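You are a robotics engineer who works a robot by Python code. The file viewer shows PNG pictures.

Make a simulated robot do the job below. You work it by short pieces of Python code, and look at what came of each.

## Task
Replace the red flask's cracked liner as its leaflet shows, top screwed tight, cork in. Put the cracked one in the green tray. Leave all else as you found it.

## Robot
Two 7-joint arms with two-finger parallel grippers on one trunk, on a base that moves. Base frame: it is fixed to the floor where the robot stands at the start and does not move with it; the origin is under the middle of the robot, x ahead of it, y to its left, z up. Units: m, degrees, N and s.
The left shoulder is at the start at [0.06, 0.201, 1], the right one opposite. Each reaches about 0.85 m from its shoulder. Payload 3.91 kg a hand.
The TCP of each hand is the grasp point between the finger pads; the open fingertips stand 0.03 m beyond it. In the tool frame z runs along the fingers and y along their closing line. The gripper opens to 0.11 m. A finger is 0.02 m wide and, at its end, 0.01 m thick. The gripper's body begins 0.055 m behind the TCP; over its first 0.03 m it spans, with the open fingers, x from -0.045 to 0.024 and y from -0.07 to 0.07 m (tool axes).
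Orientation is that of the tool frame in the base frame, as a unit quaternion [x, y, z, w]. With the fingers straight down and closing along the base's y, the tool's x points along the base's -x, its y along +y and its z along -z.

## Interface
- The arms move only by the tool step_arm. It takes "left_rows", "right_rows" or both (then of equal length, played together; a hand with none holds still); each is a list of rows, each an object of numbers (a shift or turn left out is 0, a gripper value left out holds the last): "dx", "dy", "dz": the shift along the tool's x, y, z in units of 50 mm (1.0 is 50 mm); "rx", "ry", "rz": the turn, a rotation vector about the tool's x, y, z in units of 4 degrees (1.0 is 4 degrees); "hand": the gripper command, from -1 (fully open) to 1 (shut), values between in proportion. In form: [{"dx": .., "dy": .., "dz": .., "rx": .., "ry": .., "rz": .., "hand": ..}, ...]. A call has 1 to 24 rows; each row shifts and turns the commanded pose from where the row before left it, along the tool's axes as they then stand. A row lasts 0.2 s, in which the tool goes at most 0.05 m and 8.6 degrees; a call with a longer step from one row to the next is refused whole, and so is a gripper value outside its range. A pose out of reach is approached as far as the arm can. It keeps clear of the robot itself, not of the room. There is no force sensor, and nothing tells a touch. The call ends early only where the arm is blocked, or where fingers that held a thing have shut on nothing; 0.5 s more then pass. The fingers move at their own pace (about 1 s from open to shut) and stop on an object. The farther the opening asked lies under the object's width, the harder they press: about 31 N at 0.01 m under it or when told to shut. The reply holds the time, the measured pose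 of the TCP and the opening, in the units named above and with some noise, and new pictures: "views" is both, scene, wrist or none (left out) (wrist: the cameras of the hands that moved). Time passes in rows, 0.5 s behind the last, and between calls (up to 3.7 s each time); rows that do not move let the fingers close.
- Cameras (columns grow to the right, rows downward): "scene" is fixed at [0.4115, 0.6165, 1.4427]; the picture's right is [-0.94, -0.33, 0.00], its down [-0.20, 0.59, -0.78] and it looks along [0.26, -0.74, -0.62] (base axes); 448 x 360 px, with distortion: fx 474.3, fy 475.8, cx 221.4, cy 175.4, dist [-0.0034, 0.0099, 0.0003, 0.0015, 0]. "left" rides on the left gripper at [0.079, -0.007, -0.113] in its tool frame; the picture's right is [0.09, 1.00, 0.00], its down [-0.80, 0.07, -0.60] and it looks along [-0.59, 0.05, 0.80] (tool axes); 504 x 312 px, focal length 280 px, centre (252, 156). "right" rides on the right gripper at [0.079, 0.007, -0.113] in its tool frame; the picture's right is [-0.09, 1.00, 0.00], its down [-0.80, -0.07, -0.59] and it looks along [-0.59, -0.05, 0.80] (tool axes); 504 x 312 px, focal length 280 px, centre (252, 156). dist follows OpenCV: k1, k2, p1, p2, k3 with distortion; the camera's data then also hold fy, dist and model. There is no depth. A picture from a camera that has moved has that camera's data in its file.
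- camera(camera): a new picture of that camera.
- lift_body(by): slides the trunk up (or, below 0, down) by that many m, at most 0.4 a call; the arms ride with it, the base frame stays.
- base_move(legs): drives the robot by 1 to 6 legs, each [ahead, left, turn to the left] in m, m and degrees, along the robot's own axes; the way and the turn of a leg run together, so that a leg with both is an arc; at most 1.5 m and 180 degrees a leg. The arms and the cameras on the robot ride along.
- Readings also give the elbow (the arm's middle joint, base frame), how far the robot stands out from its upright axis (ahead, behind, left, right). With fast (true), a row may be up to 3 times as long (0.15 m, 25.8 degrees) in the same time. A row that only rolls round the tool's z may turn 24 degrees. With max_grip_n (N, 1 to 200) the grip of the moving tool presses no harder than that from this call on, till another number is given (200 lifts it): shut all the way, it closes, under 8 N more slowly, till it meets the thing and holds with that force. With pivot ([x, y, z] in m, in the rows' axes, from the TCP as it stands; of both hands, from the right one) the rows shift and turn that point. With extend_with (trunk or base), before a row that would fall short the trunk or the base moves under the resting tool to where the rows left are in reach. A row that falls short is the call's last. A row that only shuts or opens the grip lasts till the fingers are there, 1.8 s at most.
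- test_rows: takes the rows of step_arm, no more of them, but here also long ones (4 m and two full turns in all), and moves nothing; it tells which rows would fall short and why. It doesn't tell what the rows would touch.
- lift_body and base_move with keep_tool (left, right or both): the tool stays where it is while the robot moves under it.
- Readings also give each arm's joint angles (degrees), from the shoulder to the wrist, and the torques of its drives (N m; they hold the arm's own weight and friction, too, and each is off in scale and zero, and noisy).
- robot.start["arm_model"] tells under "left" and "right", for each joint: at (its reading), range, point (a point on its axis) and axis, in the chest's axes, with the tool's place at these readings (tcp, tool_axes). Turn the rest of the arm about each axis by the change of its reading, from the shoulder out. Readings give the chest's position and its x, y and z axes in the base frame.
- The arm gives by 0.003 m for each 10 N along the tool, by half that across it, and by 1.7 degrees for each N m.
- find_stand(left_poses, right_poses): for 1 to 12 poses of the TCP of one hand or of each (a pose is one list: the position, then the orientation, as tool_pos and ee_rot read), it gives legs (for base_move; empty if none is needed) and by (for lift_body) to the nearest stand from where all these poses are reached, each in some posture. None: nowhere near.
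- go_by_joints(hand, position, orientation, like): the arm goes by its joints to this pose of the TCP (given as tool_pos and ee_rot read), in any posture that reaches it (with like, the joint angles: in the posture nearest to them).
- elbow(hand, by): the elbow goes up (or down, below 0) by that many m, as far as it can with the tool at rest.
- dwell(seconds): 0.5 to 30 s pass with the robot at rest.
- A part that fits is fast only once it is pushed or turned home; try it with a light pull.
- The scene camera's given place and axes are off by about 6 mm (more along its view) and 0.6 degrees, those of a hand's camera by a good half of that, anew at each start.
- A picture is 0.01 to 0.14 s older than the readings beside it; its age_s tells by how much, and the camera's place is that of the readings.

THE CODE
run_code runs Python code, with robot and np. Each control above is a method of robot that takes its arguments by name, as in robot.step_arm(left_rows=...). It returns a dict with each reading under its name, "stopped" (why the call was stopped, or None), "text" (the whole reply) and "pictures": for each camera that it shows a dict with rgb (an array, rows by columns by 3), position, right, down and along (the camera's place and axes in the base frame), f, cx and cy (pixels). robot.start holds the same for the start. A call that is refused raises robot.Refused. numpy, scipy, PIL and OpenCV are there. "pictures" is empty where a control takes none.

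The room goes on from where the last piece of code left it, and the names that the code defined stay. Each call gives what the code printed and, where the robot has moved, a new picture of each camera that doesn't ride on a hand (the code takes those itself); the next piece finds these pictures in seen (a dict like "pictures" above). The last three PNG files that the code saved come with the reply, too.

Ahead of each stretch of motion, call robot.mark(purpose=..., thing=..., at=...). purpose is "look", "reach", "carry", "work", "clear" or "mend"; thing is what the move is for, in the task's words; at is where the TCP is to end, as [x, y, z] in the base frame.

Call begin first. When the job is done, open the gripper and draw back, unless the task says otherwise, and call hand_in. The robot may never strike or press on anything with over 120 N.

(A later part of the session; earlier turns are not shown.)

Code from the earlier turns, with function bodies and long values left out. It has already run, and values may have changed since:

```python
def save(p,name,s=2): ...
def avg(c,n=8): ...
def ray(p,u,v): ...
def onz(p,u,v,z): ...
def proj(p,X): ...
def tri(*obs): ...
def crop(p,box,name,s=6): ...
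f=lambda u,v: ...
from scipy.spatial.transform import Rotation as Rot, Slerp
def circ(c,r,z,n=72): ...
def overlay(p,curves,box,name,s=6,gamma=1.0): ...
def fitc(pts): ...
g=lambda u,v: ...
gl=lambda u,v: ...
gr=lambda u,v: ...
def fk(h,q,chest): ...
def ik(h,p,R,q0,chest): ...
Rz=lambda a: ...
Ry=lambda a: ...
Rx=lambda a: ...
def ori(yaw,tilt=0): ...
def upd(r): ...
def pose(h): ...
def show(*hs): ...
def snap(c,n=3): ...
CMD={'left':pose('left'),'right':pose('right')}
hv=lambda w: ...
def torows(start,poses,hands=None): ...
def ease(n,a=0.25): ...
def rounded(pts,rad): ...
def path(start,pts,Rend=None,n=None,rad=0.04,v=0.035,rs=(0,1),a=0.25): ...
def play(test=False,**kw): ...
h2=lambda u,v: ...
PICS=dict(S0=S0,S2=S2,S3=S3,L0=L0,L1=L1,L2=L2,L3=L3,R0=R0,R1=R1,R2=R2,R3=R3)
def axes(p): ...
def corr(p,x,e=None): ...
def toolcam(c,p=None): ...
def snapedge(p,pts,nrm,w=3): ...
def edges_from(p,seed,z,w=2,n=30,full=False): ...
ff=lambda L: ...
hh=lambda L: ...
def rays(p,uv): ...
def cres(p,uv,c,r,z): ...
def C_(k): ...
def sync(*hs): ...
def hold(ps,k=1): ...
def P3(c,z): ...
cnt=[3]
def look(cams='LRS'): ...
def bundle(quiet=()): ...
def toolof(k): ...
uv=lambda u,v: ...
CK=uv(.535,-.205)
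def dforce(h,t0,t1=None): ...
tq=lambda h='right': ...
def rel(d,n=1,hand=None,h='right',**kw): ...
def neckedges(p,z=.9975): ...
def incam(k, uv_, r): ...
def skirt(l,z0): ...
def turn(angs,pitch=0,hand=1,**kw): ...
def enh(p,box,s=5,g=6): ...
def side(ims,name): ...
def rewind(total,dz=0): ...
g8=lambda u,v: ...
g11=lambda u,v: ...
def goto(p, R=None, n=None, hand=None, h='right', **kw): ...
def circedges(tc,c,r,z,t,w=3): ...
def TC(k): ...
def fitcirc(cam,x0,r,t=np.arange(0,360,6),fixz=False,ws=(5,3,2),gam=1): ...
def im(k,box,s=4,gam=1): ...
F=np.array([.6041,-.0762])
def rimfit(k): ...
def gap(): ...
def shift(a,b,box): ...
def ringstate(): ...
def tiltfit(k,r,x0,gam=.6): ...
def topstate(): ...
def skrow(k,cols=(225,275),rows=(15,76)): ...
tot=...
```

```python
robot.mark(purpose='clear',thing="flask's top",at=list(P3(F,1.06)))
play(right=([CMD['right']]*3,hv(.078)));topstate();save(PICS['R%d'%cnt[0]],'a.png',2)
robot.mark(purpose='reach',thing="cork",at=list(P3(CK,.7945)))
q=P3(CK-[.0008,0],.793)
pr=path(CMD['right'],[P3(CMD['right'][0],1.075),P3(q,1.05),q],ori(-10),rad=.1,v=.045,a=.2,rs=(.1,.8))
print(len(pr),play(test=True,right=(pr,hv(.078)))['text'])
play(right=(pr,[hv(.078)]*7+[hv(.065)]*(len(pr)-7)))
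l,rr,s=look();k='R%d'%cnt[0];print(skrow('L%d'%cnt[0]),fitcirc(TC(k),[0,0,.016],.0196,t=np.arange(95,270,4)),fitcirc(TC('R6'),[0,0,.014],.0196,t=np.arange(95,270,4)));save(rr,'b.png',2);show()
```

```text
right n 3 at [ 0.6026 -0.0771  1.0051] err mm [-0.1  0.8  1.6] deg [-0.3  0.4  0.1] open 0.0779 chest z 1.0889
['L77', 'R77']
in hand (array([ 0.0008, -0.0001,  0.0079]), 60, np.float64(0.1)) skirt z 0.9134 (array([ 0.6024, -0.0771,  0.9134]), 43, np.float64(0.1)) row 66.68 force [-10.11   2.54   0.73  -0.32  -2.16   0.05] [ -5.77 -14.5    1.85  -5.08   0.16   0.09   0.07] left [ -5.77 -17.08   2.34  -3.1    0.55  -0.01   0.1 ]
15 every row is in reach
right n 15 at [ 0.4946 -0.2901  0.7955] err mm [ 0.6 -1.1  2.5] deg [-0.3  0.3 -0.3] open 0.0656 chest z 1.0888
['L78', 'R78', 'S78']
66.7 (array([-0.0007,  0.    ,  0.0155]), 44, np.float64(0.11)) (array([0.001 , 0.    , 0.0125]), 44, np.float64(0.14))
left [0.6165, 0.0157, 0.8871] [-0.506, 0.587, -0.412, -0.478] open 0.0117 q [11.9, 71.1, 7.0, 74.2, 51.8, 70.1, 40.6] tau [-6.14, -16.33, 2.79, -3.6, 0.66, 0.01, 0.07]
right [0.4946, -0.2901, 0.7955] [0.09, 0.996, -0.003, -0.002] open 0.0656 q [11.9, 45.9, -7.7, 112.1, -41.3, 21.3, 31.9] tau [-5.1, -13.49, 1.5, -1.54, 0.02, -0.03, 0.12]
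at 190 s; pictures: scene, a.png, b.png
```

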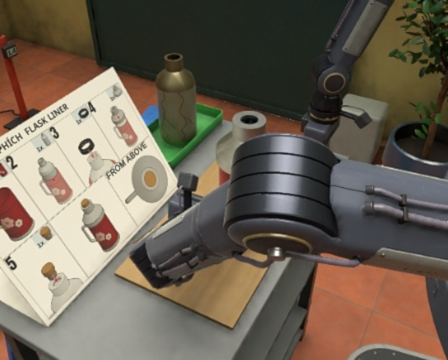

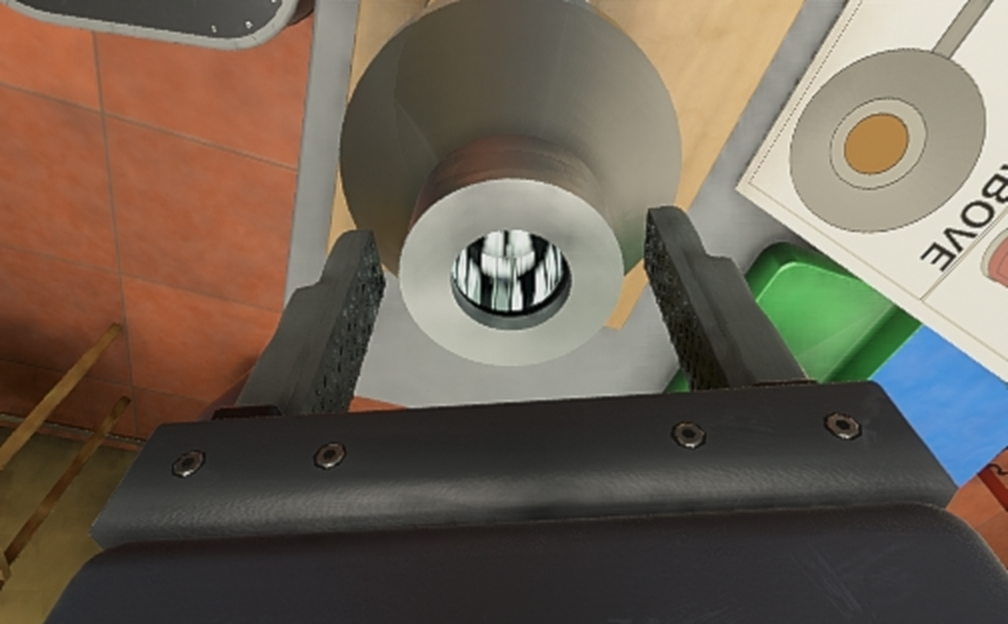

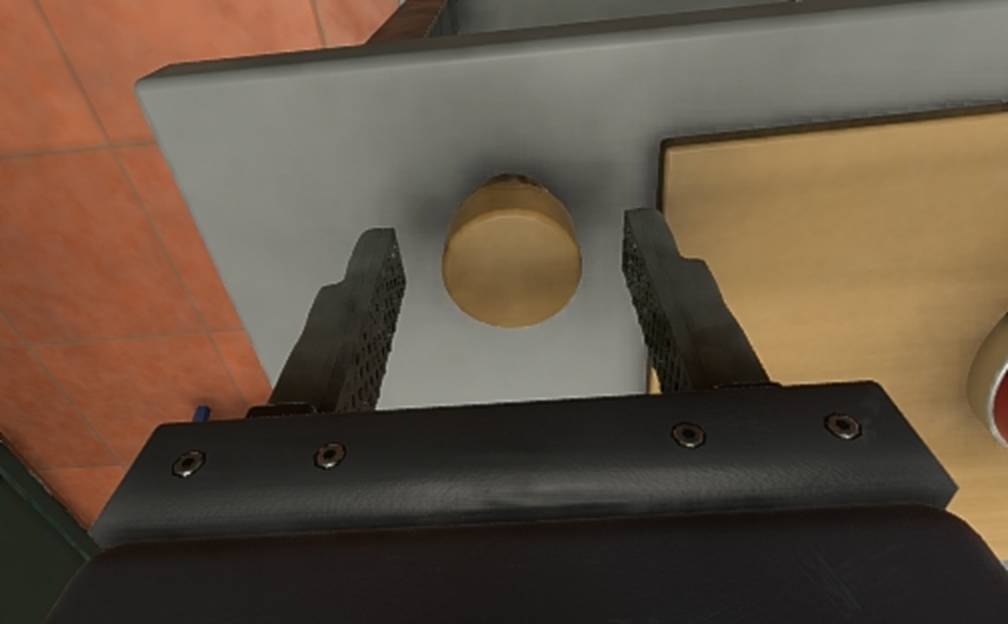

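```python
robot.mark(purpose='carry',thing="cork",at=list(P3(F,1.031)))
play(right=([CMD['right']],1))
p,R=CMD['right'];F=np.array([.6026,-.0770]);c=F-[.001,.002]
pr=path(CMD['right'],[P3(p,1.095),P3(c,1.095),P3(c,1.062)],R,rad=.1,v=.045,a=.25)
print(len(pr),play(test=True,right=(pr,1))['text'])
play(right=(pr,1));t0=tq()
def neckfit(k): return fitcirc(C_(k),[*F,.9978],.03,t=np.arange(75,270,3),ws=(3,2,1.5))
def corkstate():
    l,rr,s=look();k='R%d'%cnt[0];a=fitcirc(TC(k),[0,0,.015],.0196,t=np.arange(95,270,4));n=neckfit(k)
    print('in hand',a,'neck',n,'tool-neck',(toolof(k)-n[0]).round(4),'force',dforce('right',t0)[:3],tq());side([im(k,(170,0,340,185),4,.8),im('S%d'%cnt[0],(215,70,285,150),9,.7)],'b.png');return toolof(k)-n[0]
z=corkstate();print('orig',toolof('R4')-neckfit('R4')[0],fitcirc(TC('R4'),[0,0,.014],.0196,t=np.arange(95,270,4)))
```

```text
right n 1 at [ 0.4937 -0.2902  0.7958] err mm [-0.3 -1.2  2.8] deg [-0.3  0.4 -0.3] open 0.0378 chest z 1.0888
16 every row is in reach
right n 16 at [ 0.6033 -0.079   1.0636] err mm [1.7 0.  1.6] deg [-0.3  0.4 -0.3] open 0.0378 chest z 1.0893
['L79', 'R79', 'S79']
in hand (array([ 0.002 , -0.0004,  0.0119]), 44, np.float64(0.25)) neck (array([ 0.6035, -0.077 ,  0.9967]), 65, np.float64(0.1)) tool-neck [-0.0001 -0.0029  0.0652] force [-0. -0. -0.] [ -5.46 -14.28   2.98  -5.19   0.04  -0.01   0.09]
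orig [-0.00020245 -0.00118368  0.0311336 ] (array([0.0003, 0.0001, 0.0136]), 44, np.float64(0.1))
at 195 s; pictures: scene, b.png
```

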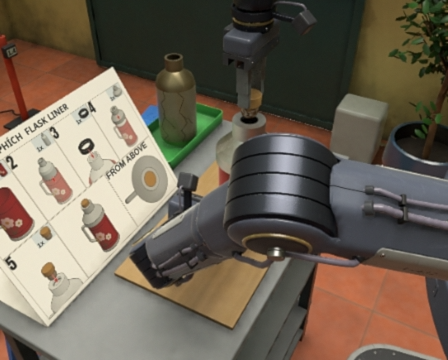

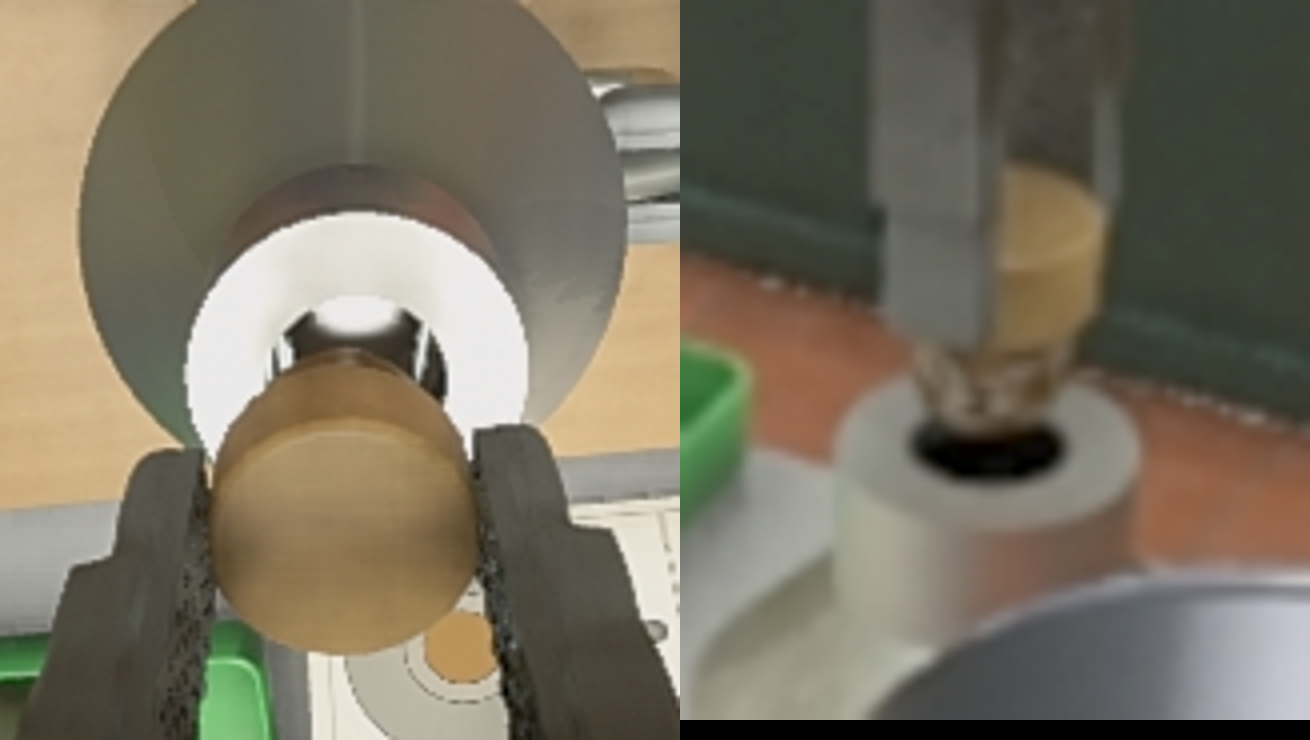

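```python
robot.mark(purpose='work',thing="cork",at=list(P3(F,1.03)))
p,R=CMD['right'];R=Rot.from_rotvec(np.radians([.2,-.2,0])).as_matrix()@R;p=p+[0,.0012,0]
play(right=([(p-[0,0,d],R) for d in(.003,.007,.011,.015,.019,.023,.027,.03,.032)],1));z=corkstate()
```

```text
right n 9 at [ 0.6022 -0.0764  1.033 ] err mm [0.6 1.4 3. ] deg [-0.2  0.3 -0.3] open 0.0378 chest z 1.0894
['L80', 'R80', 'S80']
in hand (array([-0.0038, -0.0001,  0.0192]), 44, np.float64(0.14)) neck (array([ 0.6025, -0.0767,  0.9973]), 52, np.float64(0.11)) tool-neck [-0.0012  0.0001  0.0354] force [-2.38  0.09  4.56] [ -4.45 -12.58   2.06  -4.86  -0.35  -0.42   0.13]
at 197 s; pictures: scene, b.png
```

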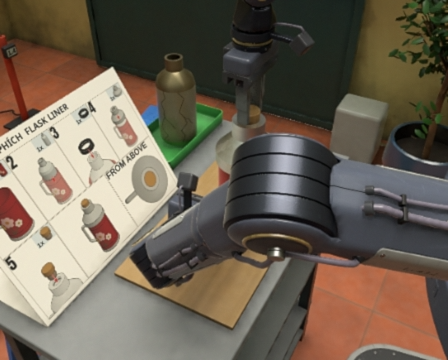

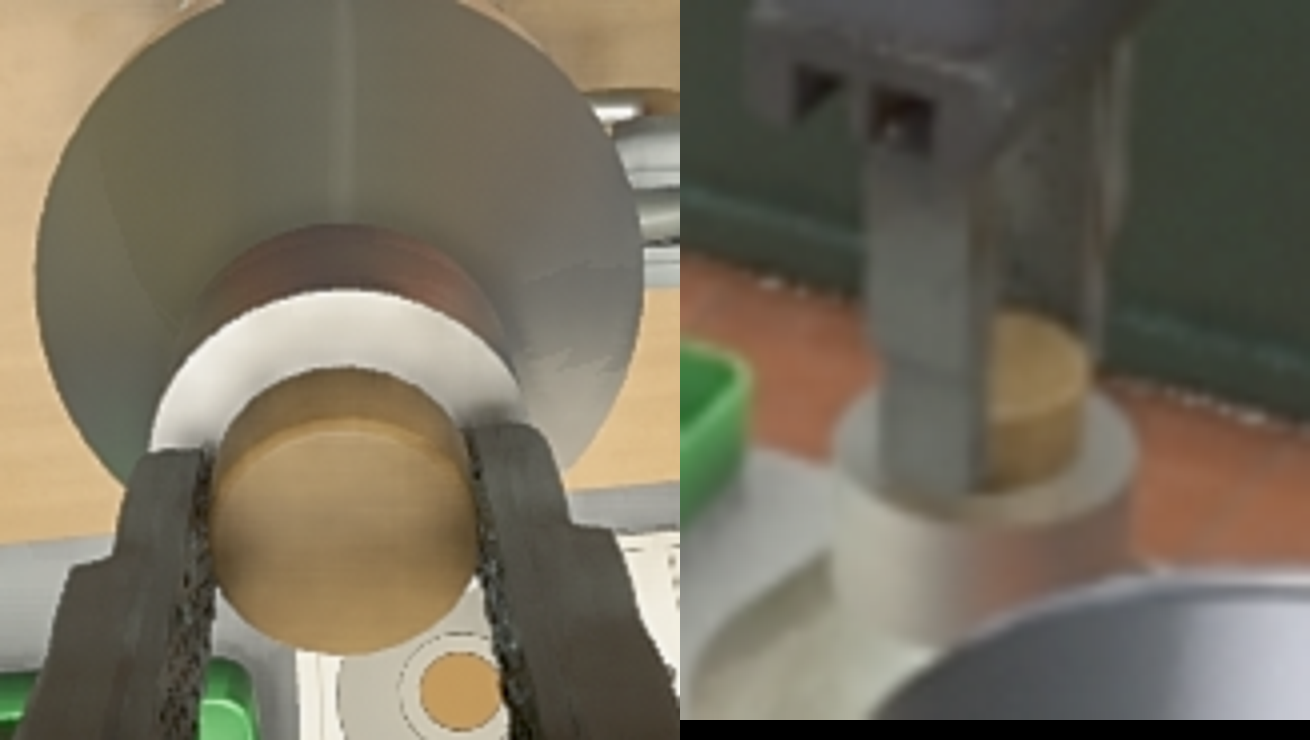

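```python
p,R=CMD['right'];pck=p+[0,0,.002]
play(right=([(pck-[0,0,d],R) for d in(.004,.007,.009,.011,.011)],1));z=corkstate()
```

```text
right n 5 at [ 0.6015 -0.0764  1.0317] err mm [-0.1  1.4 10.7] deg [-0.2  0.1 -0.2] open 0.0378 chest z 1.0906
['L81', 'R81', 'S81']
in hand (array([-0.0036, -0.0001,  0.019 ]), 44, np.float64(0.15)) neck (array([ 0.6021, -0.0772,  0.9968]), 52, np.float64(0.1)) tool-neck [-0.0018  0.0004  0.0339] force [-7.3  -1.   22.12] [-1.61 -4.5  -0.47 -1.43 -0.52 -0.76  0.06]
at 198 s; pictures: scene, b.png
```

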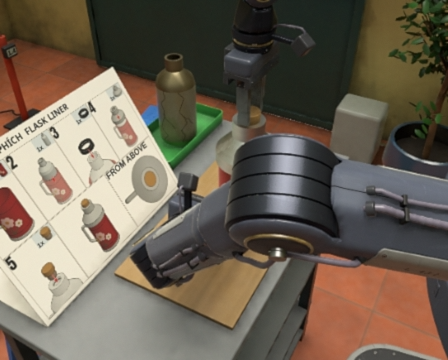

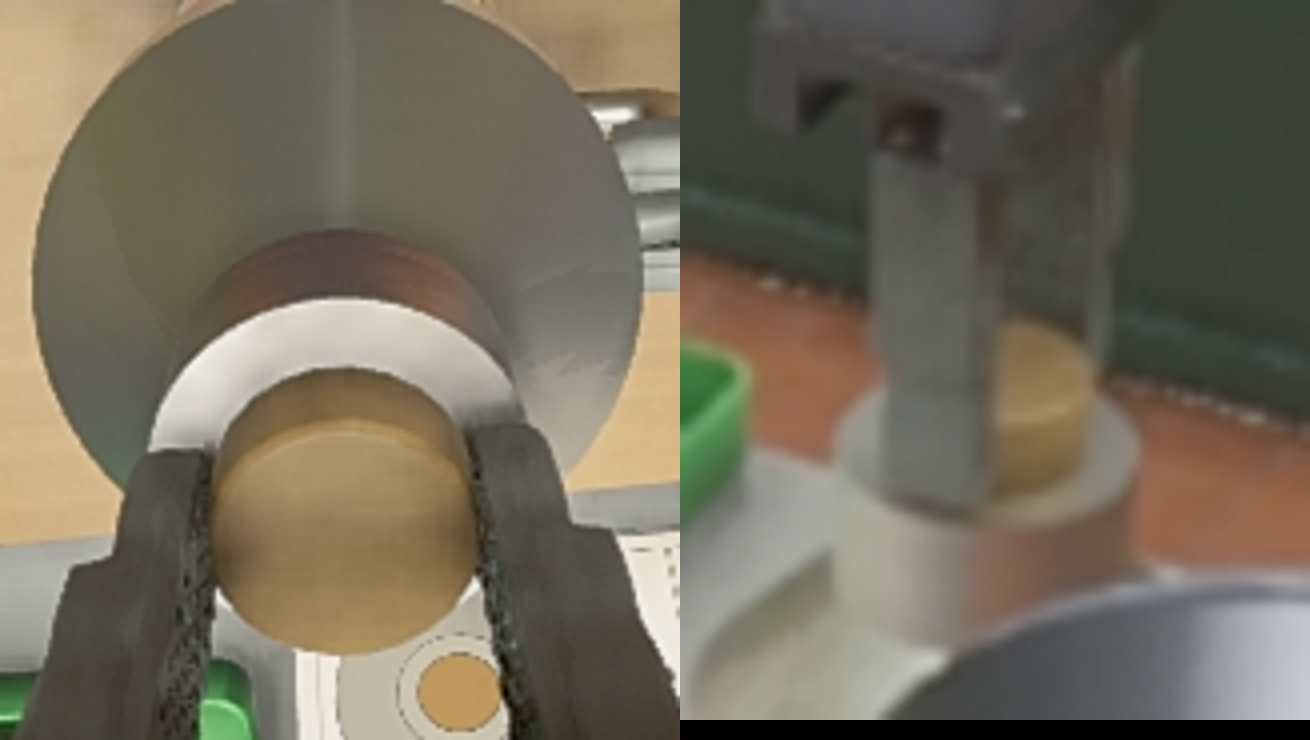

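```python
p,R=CMD['right'];t0=np.mean([PICS[k]['st']['right_joint torques'] for k in('R53','R54','R61')],0)
def tn():
    k='R%d'%cnt[0];x=fitcirc(TC(k),[0,0,.034],.03,t=np.arange(-85,85,3),ws=(3,2,1.5));print('neck in tool',x);return x[0][2]
z0=tn()
play(right=([(p+[0,0,d],R) for d in(.003,.007,.01,.011)],1));corkstate();z1=tn()
if z1-z0<.001 and tq()[1]-t0[1]>-1.0:
    rel([0,0,.0012]);corkstate();tn()
show()
```

```text
neck in tool (array([-0.0019, -0.0001,  0.0341]), 51, np.float64(0.09))
right n 4 at [ 0.6015 -0.0753  1.031 ] err mm [-0.1  2.5 -1. ] deg [-0.2  0.2 -0.2] open 0.0378 chest z 1.0891
['L82', 'R82', 'S82']
in hand (array([-0.0036, -0.0001,  0.019 ]), 44, np.float64(0.15)) neck (array([ 0.6039, -0.0763,  0.9976]), 52, np.float64(0.11)) tool-neck [-0.0018  0.0003  0.0337] force [-4.82  0.48 -2.92] [ -5.21 -15.5    2.46  -6.07  -0.39   0.26   0.15]
neck in tool (array([-0.0018, -0.0001,  0.0338]), 51, np.float64(0.09))
right n 1 at [ 0.6016 -0.0752  1.0311] err mm [ 0.   2.6 -2.1] deg [-0.2  0.1 -0.2] open 0.0378 chest z 1.0892
['L83', 'R83', 'S83']
in hand (array([-0.0036, -0.0001,  0.019 ]), 44, np.float64(0.11)) neck (array([ 0.604 , -0.0764,  0.9976]), 52, np.float64(0.11)) tool-neck [-0.0018  0.0004  0.0337] force [-3.73  2.53 -7.09] [ -4.52 -17.47   3.11  -6.91  -0.39   0.39   0.04]
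neck in tool (array([-0.0018, -0.0001,  0.0339]), 51, np.float64(0.12))
left [0.617, 0.0155, 0.8873] [-0.507, 0.586, -0.412, -0.479] open 0.0117 q [11.9, 71.1, 7.0, 74.3, 51.9, 69.9, 40.7] tau [-5.77, -17.11, 1.86, -2.89, 0.34, 0.01, -0.03]
right [0.6016, -0.0752, 1.0311] [0.089, 0.996, 0.0, 0.001] open 0.0378 q [-13.1, 39.8, 11.5, 82.6, -27.9, 68.8, 45.5] tau [-4.52, -17.47, 3.11, -6.91, -0.39, 0.39, 0.04]
at 199 s; pictures: scene, b.png
```

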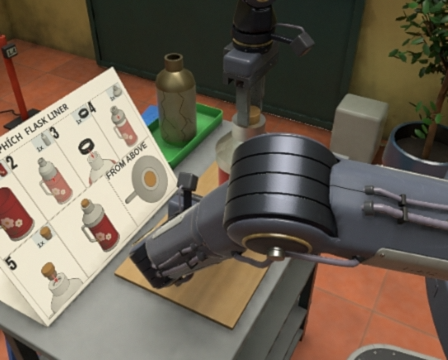

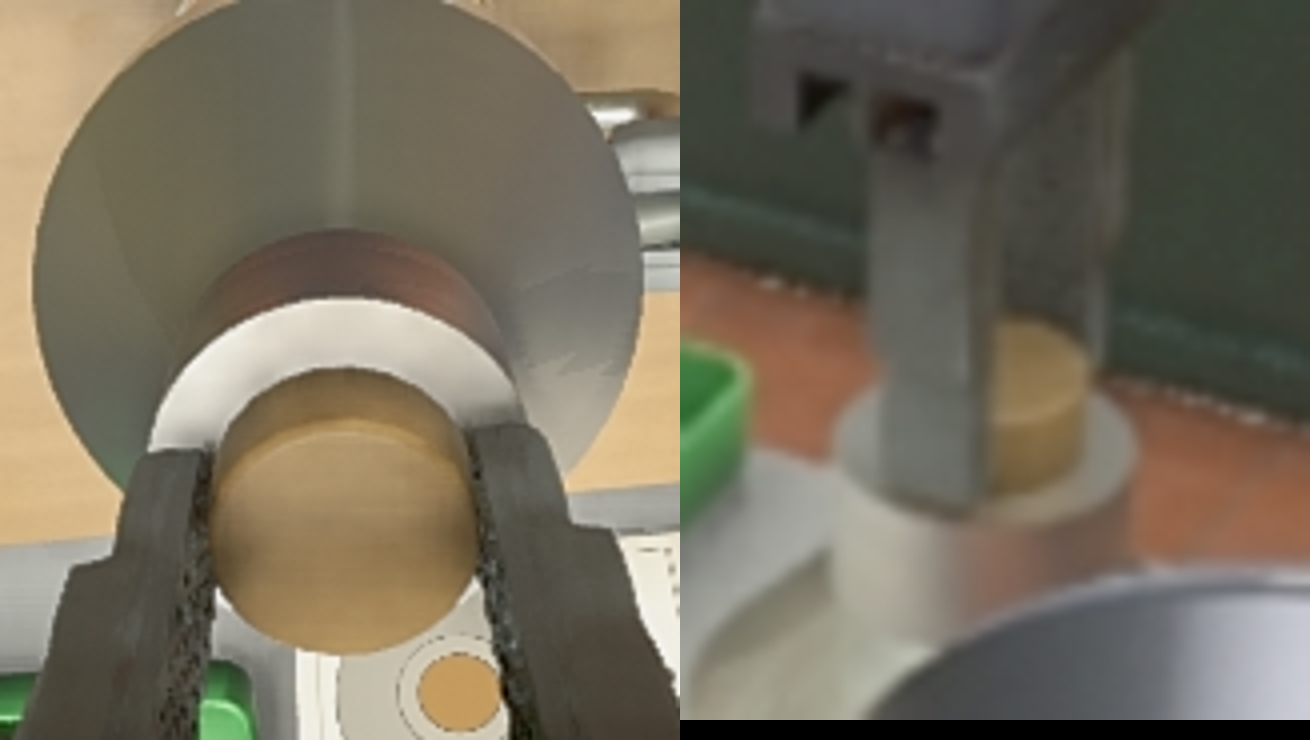

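```python
robot.mark(purpose='clear',thing="red flask",at=[.49,-.17,1.11])
p,R=CMD['right'];p=p-[0,0,.003]
play(right=([(p,R)]*4,[1,hv(.08),hv(.08),hv(.08)]),left=([CMD['left']]*4,[1,1,hv(.06),hv(.06)]))
rr,=look('R');kA='R%d'%cnt[0]
q,RLc=CMD['left']
pl=path(CMD['left'],[q-RLc[:,2]*.075,[.59,.17,.97]],RLc,rad=.03,n=9,a=.35)
pr=path(CMD['right'],[p+[0,0,.075],[.49,-.17,1.11]],R,rad=.04,n=9,a=.35)
print(play(test=True,left=(pl,-1),right=(pr,-1))['text'])
play(left=(pl,-1),right=(pr,-1));show()
l,rr,s=look();side([im('R4',(170,0,340,185),4),im(kA,(170,0,340,185),4)],'a.png')
side([im('L%d'%cnt[0],(0,0,400,220),2),im('R%d'%cnt[0],(80,0,504,220),2)],'b.png');side([im('S2',(140,40,300,250),4),im('S%d'%cnt[0],(140,40,300,250),4)],'c.png')
print('cork',shift('S2','S%d'%cnt[0],(243,103,263,116)),'neck',shift('S2','S%d'%cnt[0],(250,120,268,132)))
```

```text
right n 4 at [ 0.6039 -0.0762  1.032 ] err mm [2.3 1.6 1.8] deg [-0.1  0.2 -0.2] open 0.0797 chest z 1.0893
left n 4 at [0.6186 0.0156 0.8872] err mm [ 1.2 -0.7  0.2] deg [0.1 0.4 0.1] open 0.0596 chest z 1.0893
['R84']
every row is in reach
left n 9 at [0.5931 0.1705 0.9697] err mm [ 3.1  0.5 -0.3] deg [0.2 0.5 0.1] open 0.1101 chest z 1.0893
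right n 9 at [ 0.4931 -0.1687  1.1102] err mm [3.1 1.3 0.2] deg [-0.1  0.2 -0.2] open 0.1097 chest z 1.0893
left [0.5931, 0.1705, 0.9697] [-0.51, 0.587, -0.408, -0.478] open 0.1101 q [23.0, 54.2, 2.8, 78.7, 45.0, 86.8, 43.7] tau [-6.03, -16.67, 3.07, -3.97, 0.8, 0.88, -0.07]
right [0.4931, -0.1687, 1.1102] [0.089, 0.996, 0.001, 0.0] open 0.1097 q [-7.8, 12.4, 11.5, 102.2, -22.2, 73.8, 37.1] tau [-3.18, -7.79, 2.56, -5.87, 0.07, 0.11, 0.11]
['L85', 'R85', 'S85']
cork [0.54 0.12] neck [0.28 0.29]
at 203 s; pictures: scene, a.png, b.png, c.png
```

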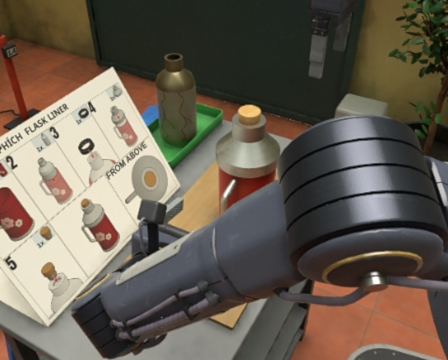

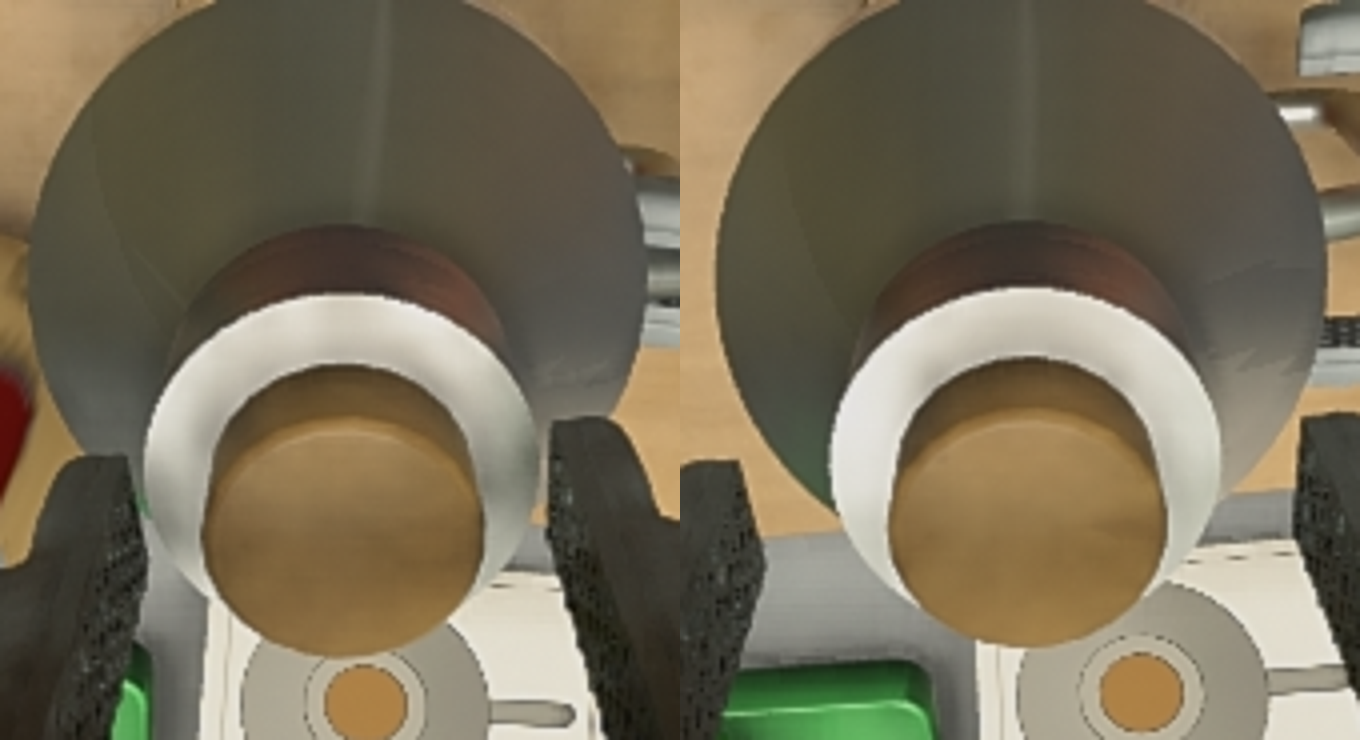

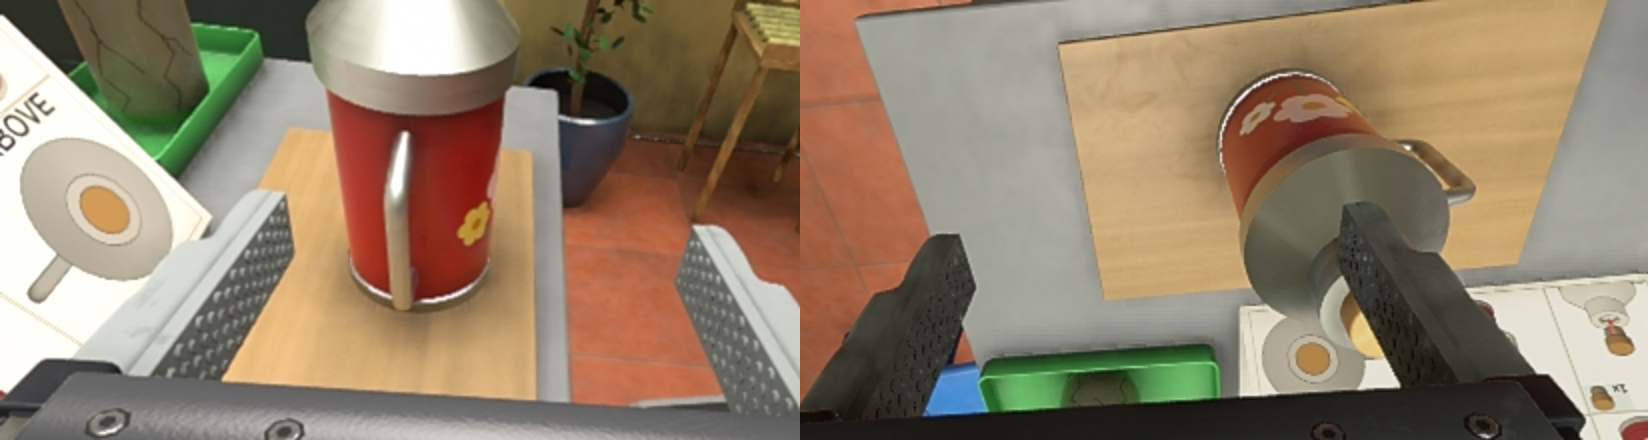

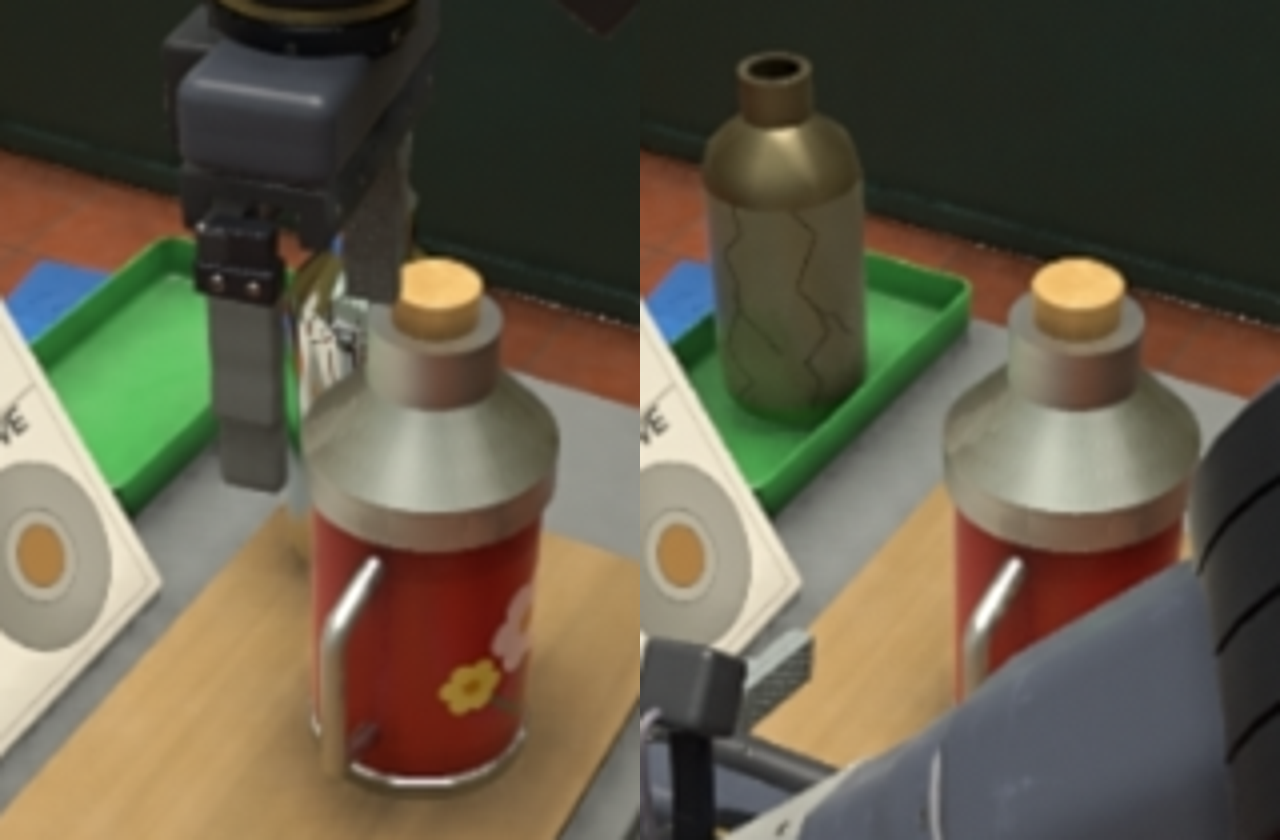

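Request:
hand_in()

```text
Handed in.
```

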